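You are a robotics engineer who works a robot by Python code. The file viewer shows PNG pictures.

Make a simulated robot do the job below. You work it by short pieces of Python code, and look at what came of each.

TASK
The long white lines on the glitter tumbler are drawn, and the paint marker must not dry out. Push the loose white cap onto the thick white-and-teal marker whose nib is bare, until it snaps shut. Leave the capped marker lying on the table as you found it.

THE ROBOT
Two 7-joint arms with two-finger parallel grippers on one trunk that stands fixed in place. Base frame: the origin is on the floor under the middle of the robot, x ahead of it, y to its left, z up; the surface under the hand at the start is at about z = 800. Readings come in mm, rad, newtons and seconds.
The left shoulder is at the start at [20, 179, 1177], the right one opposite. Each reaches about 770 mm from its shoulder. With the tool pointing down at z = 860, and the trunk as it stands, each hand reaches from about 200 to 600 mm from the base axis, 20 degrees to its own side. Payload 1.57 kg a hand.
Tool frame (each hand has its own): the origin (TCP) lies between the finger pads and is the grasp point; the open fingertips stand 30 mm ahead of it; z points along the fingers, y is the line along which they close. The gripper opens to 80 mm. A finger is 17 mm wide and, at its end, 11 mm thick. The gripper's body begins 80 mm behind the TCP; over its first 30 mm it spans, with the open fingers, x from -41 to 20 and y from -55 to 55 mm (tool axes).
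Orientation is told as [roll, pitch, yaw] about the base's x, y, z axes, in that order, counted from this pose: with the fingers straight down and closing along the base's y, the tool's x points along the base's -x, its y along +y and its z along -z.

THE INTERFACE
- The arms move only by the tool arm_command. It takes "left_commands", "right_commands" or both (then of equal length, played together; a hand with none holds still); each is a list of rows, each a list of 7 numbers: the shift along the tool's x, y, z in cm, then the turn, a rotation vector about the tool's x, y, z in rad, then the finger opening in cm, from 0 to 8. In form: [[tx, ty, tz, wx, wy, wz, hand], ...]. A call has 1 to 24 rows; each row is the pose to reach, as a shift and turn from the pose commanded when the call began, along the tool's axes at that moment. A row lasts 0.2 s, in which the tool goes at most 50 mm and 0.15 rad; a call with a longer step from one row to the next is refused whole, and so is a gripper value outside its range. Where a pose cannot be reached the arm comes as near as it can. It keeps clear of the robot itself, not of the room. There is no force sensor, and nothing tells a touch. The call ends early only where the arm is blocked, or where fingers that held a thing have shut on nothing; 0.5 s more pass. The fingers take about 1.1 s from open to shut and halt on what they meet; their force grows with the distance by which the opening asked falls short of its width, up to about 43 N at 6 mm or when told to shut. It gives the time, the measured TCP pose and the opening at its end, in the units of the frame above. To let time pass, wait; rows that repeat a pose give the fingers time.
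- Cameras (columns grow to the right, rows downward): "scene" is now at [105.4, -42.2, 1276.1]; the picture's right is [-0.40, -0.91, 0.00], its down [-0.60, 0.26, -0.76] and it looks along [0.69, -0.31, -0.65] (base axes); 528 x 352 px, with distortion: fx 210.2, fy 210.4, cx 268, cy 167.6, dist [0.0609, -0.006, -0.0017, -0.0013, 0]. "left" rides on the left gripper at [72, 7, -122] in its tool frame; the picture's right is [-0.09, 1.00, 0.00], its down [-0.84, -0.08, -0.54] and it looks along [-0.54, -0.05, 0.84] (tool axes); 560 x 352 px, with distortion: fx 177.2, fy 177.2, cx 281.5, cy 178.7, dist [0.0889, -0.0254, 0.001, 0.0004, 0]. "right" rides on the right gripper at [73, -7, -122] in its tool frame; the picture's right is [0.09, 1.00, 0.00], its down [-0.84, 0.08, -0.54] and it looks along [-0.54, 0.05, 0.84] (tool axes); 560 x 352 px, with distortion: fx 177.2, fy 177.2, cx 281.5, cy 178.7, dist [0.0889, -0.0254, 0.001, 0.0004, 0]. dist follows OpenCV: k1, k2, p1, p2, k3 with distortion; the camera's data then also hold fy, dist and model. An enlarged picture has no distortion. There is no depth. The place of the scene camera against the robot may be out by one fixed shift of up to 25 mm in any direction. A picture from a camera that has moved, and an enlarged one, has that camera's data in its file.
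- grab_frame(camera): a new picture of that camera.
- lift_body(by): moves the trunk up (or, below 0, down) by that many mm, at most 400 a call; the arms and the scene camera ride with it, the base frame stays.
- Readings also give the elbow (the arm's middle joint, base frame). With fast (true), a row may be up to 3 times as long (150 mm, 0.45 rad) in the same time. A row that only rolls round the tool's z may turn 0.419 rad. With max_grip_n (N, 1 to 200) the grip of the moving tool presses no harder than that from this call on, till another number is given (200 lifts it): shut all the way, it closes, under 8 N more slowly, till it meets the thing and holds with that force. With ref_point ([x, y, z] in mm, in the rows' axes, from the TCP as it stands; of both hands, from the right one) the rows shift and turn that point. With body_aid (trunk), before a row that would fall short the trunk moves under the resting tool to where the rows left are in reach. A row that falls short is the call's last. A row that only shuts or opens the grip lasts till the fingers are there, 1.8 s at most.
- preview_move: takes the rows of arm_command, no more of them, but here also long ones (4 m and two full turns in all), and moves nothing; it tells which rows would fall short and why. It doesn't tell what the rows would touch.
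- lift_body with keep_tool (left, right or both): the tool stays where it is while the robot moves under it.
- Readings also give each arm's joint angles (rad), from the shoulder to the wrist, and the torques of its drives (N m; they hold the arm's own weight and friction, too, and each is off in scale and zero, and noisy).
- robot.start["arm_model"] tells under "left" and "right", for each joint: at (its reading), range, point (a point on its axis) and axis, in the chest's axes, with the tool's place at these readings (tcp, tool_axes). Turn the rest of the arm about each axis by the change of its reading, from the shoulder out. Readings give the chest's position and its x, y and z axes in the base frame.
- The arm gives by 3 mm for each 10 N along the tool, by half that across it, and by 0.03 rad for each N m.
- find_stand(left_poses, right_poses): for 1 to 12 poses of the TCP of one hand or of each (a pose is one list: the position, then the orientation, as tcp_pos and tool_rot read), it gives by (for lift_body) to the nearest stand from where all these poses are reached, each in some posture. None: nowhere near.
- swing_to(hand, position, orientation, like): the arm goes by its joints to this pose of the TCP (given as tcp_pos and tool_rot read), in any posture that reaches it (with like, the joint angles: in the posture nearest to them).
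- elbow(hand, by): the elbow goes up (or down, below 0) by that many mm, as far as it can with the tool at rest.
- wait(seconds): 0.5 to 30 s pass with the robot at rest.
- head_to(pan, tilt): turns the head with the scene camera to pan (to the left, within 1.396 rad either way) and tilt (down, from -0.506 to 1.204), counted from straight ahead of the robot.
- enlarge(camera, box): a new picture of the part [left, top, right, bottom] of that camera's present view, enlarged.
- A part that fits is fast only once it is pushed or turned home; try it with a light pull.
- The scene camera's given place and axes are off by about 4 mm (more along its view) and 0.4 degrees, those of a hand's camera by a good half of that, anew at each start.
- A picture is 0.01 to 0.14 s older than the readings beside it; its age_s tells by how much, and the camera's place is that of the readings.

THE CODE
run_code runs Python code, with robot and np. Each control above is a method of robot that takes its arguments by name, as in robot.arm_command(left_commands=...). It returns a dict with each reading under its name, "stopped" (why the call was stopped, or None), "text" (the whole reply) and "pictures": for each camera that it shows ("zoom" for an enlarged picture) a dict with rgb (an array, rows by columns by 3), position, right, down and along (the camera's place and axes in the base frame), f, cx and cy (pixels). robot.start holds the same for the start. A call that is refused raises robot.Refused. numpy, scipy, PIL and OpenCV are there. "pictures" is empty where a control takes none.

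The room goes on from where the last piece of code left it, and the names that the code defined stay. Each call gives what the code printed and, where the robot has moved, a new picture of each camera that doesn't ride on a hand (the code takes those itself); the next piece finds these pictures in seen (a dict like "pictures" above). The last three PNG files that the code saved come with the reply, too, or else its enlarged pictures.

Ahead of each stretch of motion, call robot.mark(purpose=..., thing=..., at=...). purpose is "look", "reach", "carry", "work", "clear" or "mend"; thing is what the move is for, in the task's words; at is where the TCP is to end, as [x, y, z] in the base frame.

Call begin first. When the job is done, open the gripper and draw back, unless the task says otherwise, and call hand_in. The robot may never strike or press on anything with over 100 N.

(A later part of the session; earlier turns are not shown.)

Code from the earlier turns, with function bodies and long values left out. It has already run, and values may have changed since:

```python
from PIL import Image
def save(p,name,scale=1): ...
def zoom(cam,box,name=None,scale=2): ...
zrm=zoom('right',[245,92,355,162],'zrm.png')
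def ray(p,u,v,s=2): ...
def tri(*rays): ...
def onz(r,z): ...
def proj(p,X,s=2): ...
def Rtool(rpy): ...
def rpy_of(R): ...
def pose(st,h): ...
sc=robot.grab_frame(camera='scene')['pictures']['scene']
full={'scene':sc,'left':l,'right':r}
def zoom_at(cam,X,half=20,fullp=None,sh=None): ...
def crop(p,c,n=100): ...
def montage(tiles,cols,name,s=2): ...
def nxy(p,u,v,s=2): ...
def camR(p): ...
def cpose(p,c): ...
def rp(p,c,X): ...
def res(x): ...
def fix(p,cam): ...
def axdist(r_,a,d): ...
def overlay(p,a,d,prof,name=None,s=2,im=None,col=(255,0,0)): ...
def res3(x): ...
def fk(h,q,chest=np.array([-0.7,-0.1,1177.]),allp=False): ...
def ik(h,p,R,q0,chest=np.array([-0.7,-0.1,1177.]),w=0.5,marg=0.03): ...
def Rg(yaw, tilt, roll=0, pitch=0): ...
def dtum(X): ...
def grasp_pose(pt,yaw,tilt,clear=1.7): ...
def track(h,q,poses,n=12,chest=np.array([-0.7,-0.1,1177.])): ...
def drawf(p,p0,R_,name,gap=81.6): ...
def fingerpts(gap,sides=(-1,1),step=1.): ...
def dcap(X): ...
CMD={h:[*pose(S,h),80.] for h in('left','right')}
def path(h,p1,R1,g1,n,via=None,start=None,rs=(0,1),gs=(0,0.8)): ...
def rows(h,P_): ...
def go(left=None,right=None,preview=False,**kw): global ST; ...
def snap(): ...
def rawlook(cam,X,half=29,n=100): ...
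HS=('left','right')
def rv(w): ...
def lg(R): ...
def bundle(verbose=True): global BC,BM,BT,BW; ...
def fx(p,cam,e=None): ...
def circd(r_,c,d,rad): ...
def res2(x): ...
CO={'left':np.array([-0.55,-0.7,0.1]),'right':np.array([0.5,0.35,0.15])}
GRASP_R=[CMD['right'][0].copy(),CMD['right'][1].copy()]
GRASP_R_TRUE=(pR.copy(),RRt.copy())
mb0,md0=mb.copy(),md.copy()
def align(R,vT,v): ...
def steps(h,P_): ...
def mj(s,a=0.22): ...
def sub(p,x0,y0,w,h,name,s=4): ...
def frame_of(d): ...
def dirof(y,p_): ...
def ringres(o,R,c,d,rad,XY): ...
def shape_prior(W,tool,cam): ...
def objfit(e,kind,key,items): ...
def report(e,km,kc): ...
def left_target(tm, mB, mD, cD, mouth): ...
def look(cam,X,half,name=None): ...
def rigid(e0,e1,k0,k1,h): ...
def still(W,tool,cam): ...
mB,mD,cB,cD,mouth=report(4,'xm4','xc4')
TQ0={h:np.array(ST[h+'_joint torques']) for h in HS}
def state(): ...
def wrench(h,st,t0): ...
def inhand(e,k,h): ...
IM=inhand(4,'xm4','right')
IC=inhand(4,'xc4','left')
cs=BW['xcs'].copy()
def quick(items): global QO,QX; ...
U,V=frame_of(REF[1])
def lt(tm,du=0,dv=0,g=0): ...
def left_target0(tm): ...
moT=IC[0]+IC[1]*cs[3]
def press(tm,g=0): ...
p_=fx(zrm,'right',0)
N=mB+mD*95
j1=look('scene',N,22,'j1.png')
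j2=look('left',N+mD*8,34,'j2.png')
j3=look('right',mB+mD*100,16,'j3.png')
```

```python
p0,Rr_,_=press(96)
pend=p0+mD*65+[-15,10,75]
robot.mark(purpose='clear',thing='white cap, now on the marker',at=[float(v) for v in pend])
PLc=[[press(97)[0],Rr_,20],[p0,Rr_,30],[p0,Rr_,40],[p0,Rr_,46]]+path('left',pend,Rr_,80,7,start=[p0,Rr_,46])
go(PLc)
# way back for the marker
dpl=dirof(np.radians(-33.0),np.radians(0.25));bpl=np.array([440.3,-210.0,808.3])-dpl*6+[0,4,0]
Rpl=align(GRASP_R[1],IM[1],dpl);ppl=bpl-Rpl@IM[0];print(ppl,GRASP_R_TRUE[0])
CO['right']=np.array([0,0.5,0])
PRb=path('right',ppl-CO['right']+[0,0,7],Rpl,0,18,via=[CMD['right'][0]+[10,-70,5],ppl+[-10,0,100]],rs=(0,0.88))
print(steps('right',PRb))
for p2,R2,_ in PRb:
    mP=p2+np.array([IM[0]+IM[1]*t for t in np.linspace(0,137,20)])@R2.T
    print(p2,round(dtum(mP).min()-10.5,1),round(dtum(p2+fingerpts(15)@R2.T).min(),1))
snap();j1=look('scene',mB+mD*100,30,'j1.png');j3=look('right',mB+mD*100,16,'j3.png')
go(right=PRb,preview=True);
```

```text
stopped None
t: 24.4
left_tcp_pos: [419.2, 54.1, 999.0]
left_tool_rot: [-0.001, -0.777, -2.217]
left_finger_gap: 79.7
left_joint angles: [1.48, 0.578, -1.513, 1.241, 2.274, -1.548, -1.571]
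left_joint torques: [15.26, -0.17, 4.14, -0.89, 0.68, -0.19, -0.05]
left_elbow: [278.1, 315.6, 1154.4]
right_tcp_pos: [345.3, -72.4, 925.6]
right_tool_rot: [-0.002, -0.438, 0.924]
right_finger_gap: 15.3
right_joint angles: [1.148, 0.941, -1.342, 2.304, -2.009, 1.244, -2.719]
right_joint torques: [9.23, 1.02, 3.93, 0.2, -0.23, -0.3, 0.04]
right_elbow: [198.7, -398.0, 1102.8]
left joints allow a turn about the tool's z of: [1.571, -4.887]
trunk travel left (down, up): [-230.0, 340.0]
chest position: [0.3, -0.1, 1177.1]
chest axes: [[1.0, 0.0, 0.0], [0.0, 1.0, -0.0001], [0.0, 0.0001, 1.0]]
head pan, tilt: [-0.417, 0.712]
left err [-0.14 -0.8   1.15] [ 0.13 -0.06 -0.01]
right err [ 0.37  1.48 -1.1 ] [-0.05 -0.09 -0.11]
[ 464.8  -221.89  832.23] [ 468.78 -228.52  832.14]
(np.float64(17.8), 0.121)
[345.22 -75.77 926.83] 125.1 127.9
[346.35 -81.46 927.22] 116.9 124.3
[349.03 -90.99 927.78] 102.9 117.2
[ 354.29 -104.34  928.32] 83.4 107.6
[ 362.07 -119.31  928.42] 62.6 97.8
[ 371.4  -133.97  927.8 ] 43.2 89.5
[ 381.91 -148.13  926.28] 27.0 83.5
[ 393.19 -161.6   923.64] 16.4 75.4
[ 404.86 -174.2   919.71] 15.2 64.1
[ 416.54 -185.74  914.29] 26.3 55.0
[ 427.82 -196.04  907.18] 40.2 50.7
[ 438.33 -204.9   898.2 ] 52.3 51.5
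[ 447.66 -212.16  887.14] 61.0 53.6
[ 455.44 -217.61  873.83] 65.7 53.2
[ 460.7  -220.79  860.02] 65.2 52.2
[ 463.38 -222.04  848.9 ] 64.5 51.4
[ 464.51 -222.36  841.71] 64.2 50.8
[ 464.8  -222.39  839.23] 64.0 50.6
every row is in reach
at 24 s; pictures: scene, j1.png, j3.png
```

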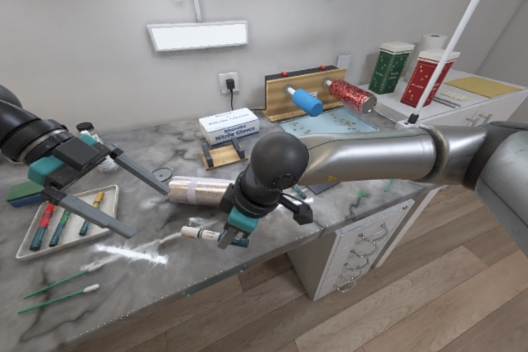

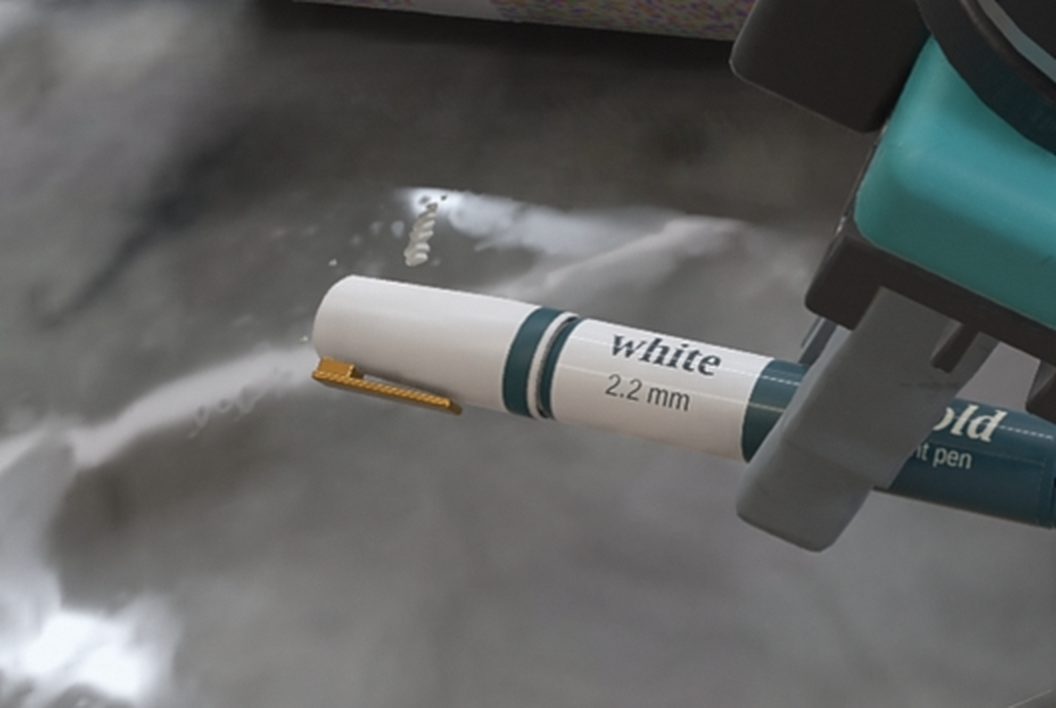

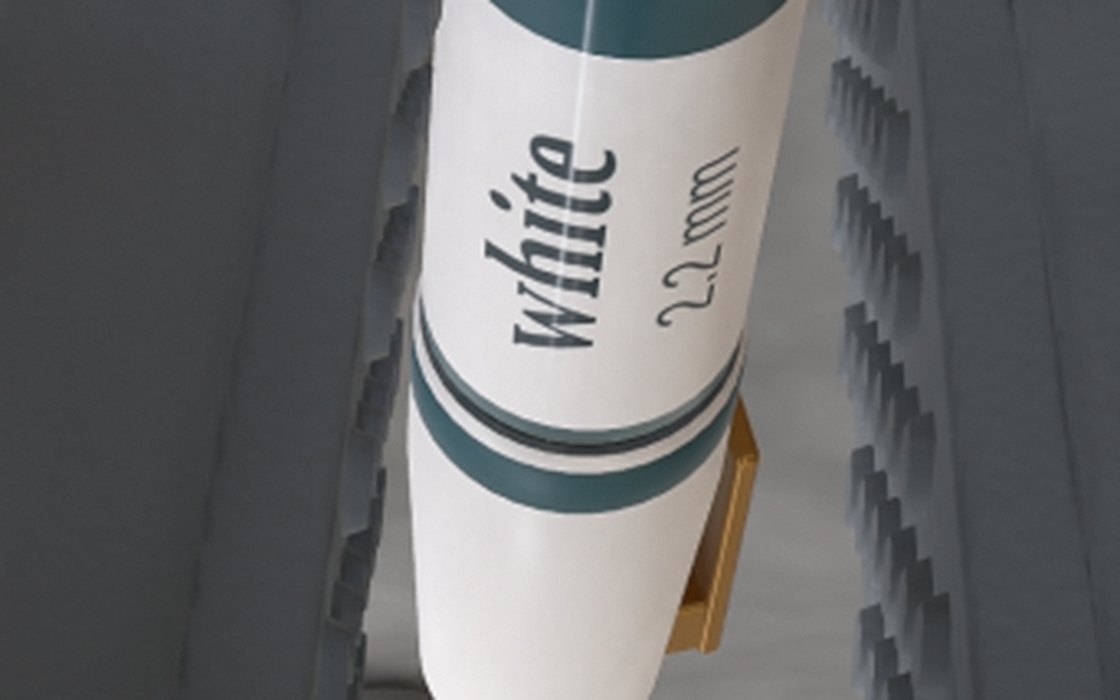

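```python
PRb=path('right',ppl-CO['right']+[0,0,-0.1],Rpl,0,20,via=[CMD['right'][0]+[5,-80,8],ppl+[-12,0,108]],rs=(0,0.82))
print(steps('right',PRb),min(dtum(p2+np.array([IM[0]+IM[1]*t for t in np.linspace(0,137,20)])@R2.T).min()-10.5 for p2,R2,_ in PRb))
robot.mark(purpose='carry',thing='capped thick marker back to its place on the table',at=[float(v) for v in ppl])
go(right=PRb)
snap();n1=look('right',bpl+dpl*60,75,'n1.png');n2=look('left',bpl+dpl*70,40,'n2.png')
```

```text
(np.float64(16.3), 0.117) 19.529754668542875
stopped None
t: 28.9
left_tcp_pos: [419.0, 53.7, 998.5]
left_tool_rot: [-0.002, -0.777, -2.217]
left_finger_gap: 79.7
left_joint angles: [1.478, 0.576, -1.513, 1.241, 2.272, -1.548, -1.571]
left_joint torques: [15.7, 0.13, 4.37, -0.87, 0.68, -0.16, -0.04]
left_elbow: [278.1, 315.6, 1154.4]
right_tcp_pos: [465.8, -220.9, 832.2]
right_tool_rot: [-0.001, -0.451, -0.575]
right_finger_gap: 15.3
right_joint angles: [0.981, 0.803, -1.314, 1.763, -2.45, 1.454, -1.588]
right_joint torques: [10.76, 1.88, 4.31, 0.69, -0.39, -0.03, -0.04]
right_elbow: [209.1, -372.5, 1063.4]
right joints allow a turn about the tool's z of: [5.061, -1.571]
trunk travel left (down, up): [-230.0, 340.0]
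chest position: [0.4, -0.2, 1177.1]
chest axes: [[1.0, 0.0, -0.0001], [0.0, 1.0, 0.0], [0.0001, 0.0, 1.0]]
head pan, tilt: [-0.417, 0.712]
left err [-0.34 -1.2   0.65] [ 0.15 -0.03 -0.05]
right err [1.   1.49 0.07] [-0.16 -0.16 -0.15]
at 29 s; pictures: scene, n1.png, n2.png
```

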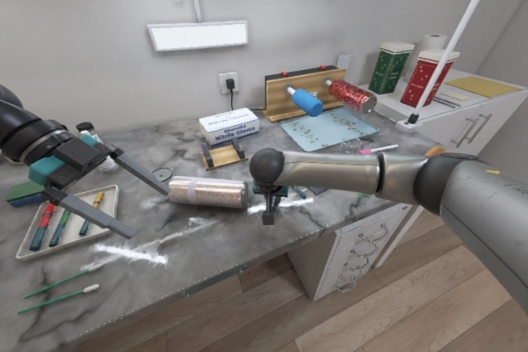

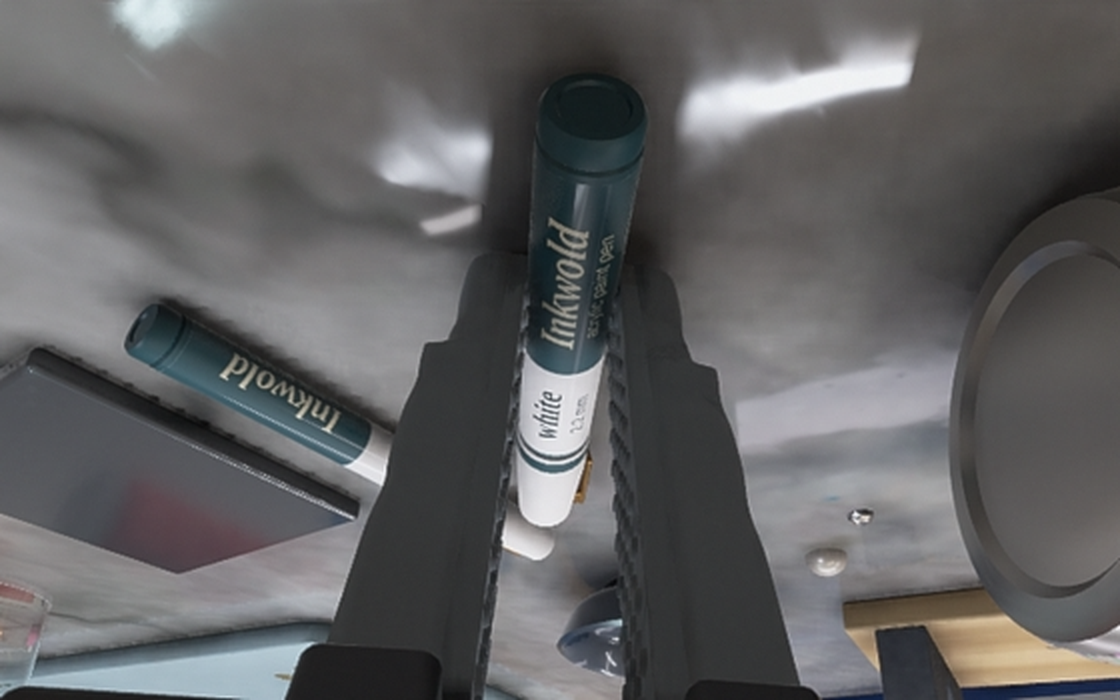

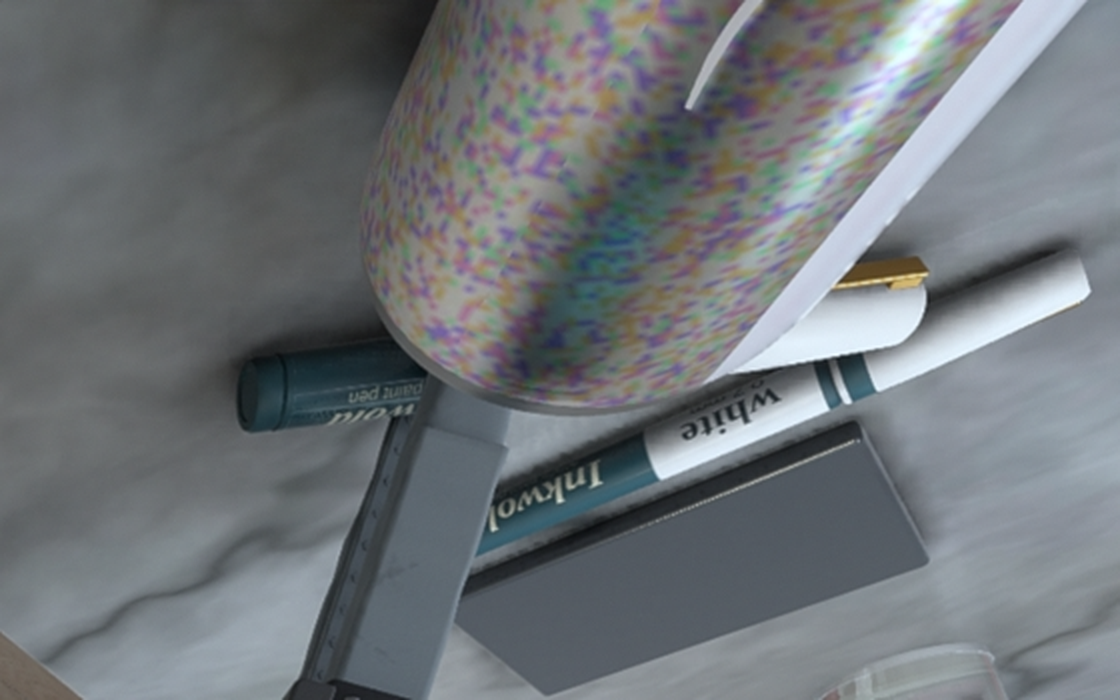

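```python
p0,Rr_,_=CMD['right'];pend=p0-Rr_[:,2]*110+[0,-45,60]
robot.mark(purpose='clear',thing='capped thick marker',at=[float(v) for v in pend])
PRc=[[p0,Rr_,36]]+path('right',pend,Rr_,80,9,start=[p0,Rr_,36],via=[p0-Rr_[:,2]*60+[0,0,25]],gs=(0.35,0.9))
print(min(dtum(p+fingerpts(g)@R.T).min() for p,R,g in PRc))
go(right=PRc)
snap();n1=look('right',bpl+dpl*68,48,'n1.png')
B_=onz(ray(n1,0,0),808)
overlay(n1,mb0,md0,[(0,8.2),(58,8.2),(125,1)],'n3.png')
Image.fromarray(np.vstack([sc['rgb'],full['scene']['rgb']]).astype(np.uint8)).resize((1056,1408),Image.LANCZOS).save('cmp.png')
```

```text
39.90032127575148
stopped None
t: 31.4
left_tcp_pos: [418.9, 53.7, 998.5]
left_tool_rot: [-0.002, -0.777, -2.217]
left_finger_gap: 79.7
left_joint angles: [1.478, 0.576, -1.513, 1.241, 2.272, -1.548, -1.571]
left_joint torques: [15.54, 0.68, 4.06, -0.53, 0.66, -0.1, -0.05]
left_elbow: [278.1, 315.6, 1154.4]
right_tcp_pos: [424.8, -239.8, 992.3]
right_tool_rot: [-0.004, -0.451, -0.569]
right_finger_gap: 78.5
right_joint angles: [1.22, 0.984, -1.136, 2.101, -2.129, 1.794, -1.611]
right_joint torques: [10.39, 1.06, 3.94, -0.42, -0.37, 0.06, -0.03]
right_elbow: [197.9, -408.9, 1126.1]
right joints allow a turn about the tool's z of: [4.712, -1.396]
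trunk travel left (down, up): [-230.0, 340.0]
chest position: [0.3, -0.2, 1177.1]
chest axes: [[1.0, 0.0, 0.0], [0.0, 1.0, 0.0], [0.0, 0.0, 1.0]]
head pan, tilt: [-0.417, 0.712]
left err [-0.44 -1.2   0.65] [ 0.15 -0.03 -0.05]
right err [-0.03  1.81  0.99] [-0.29 -0.07  0.12]
at 31 s; pictures: scene, n1.png, n3.png, cmp.png
```

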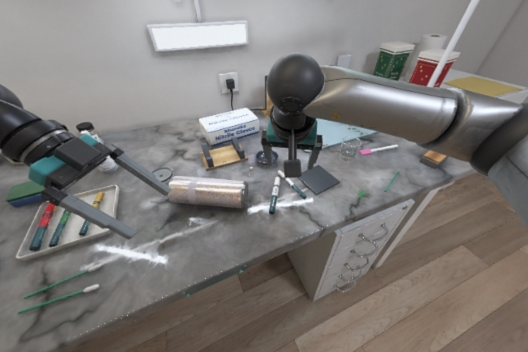

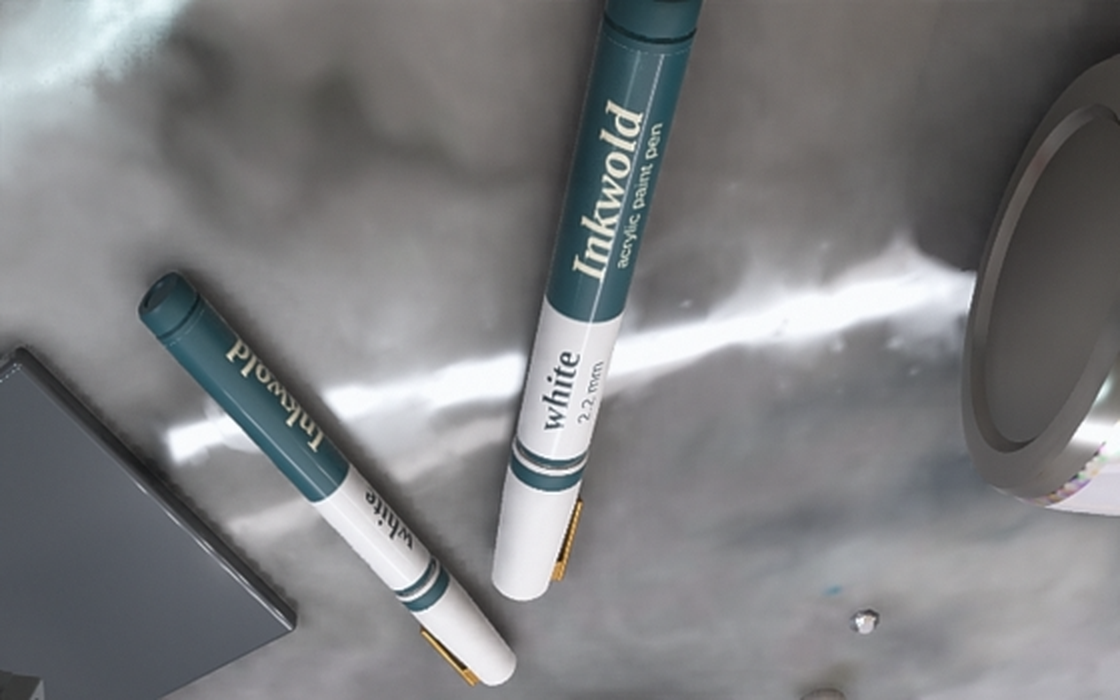

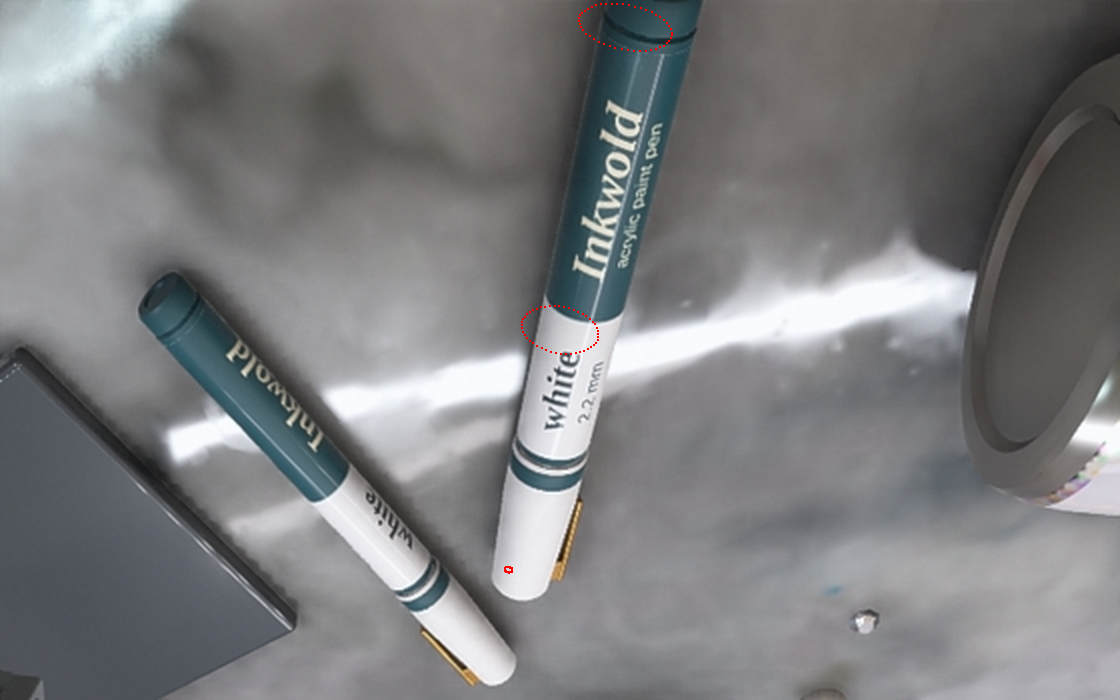

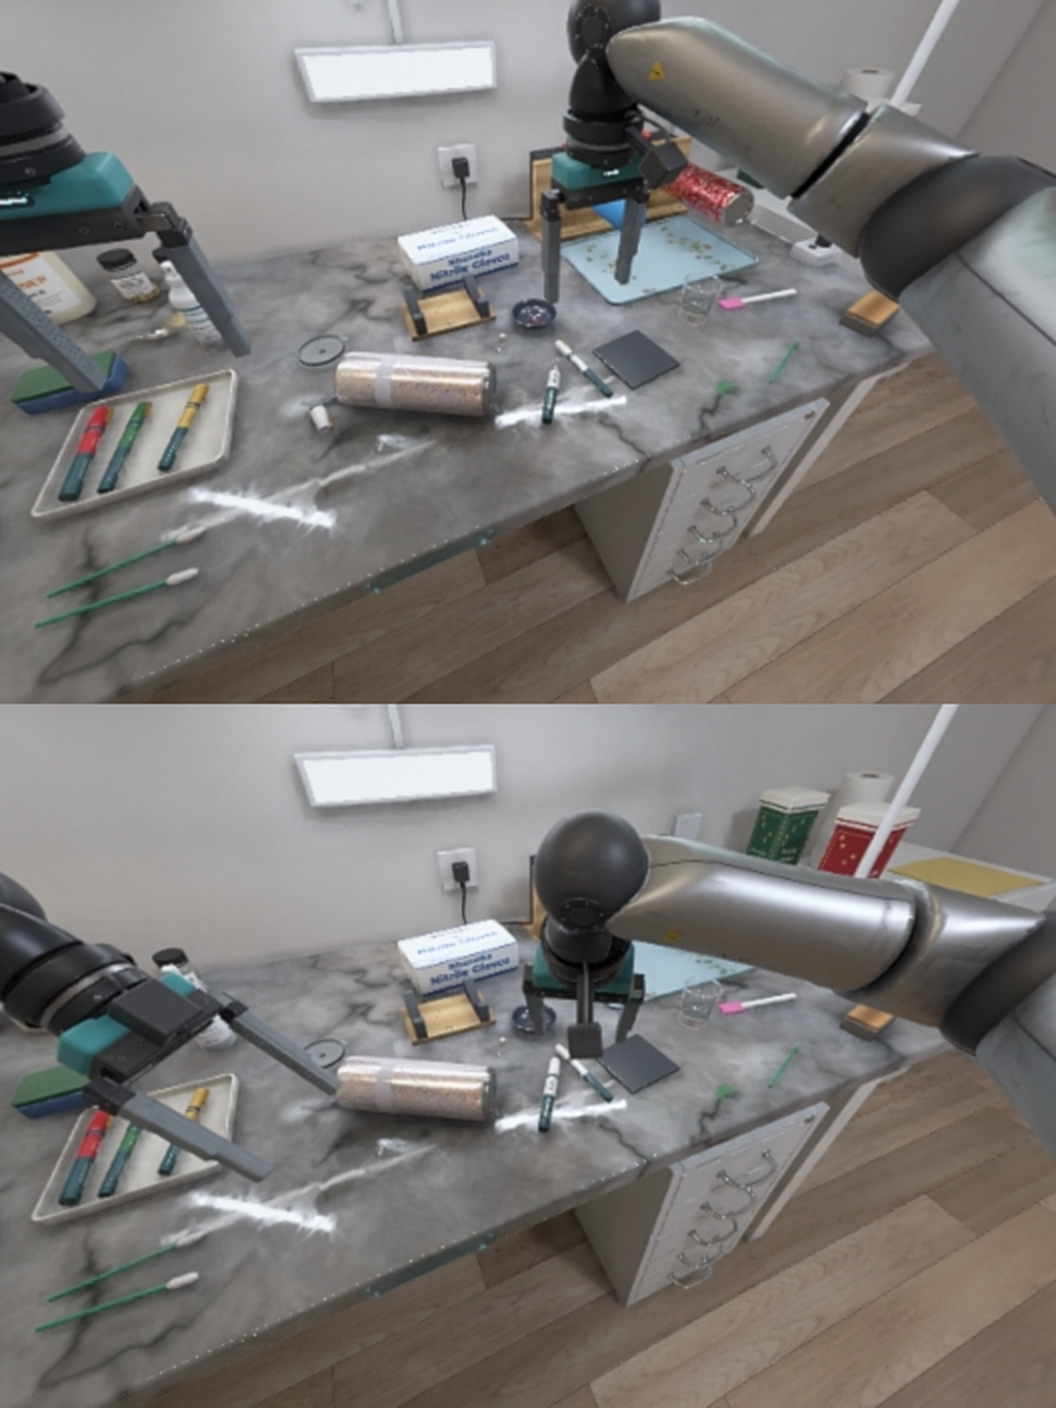

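Request:
hand_in()

```text
Handed in.
```

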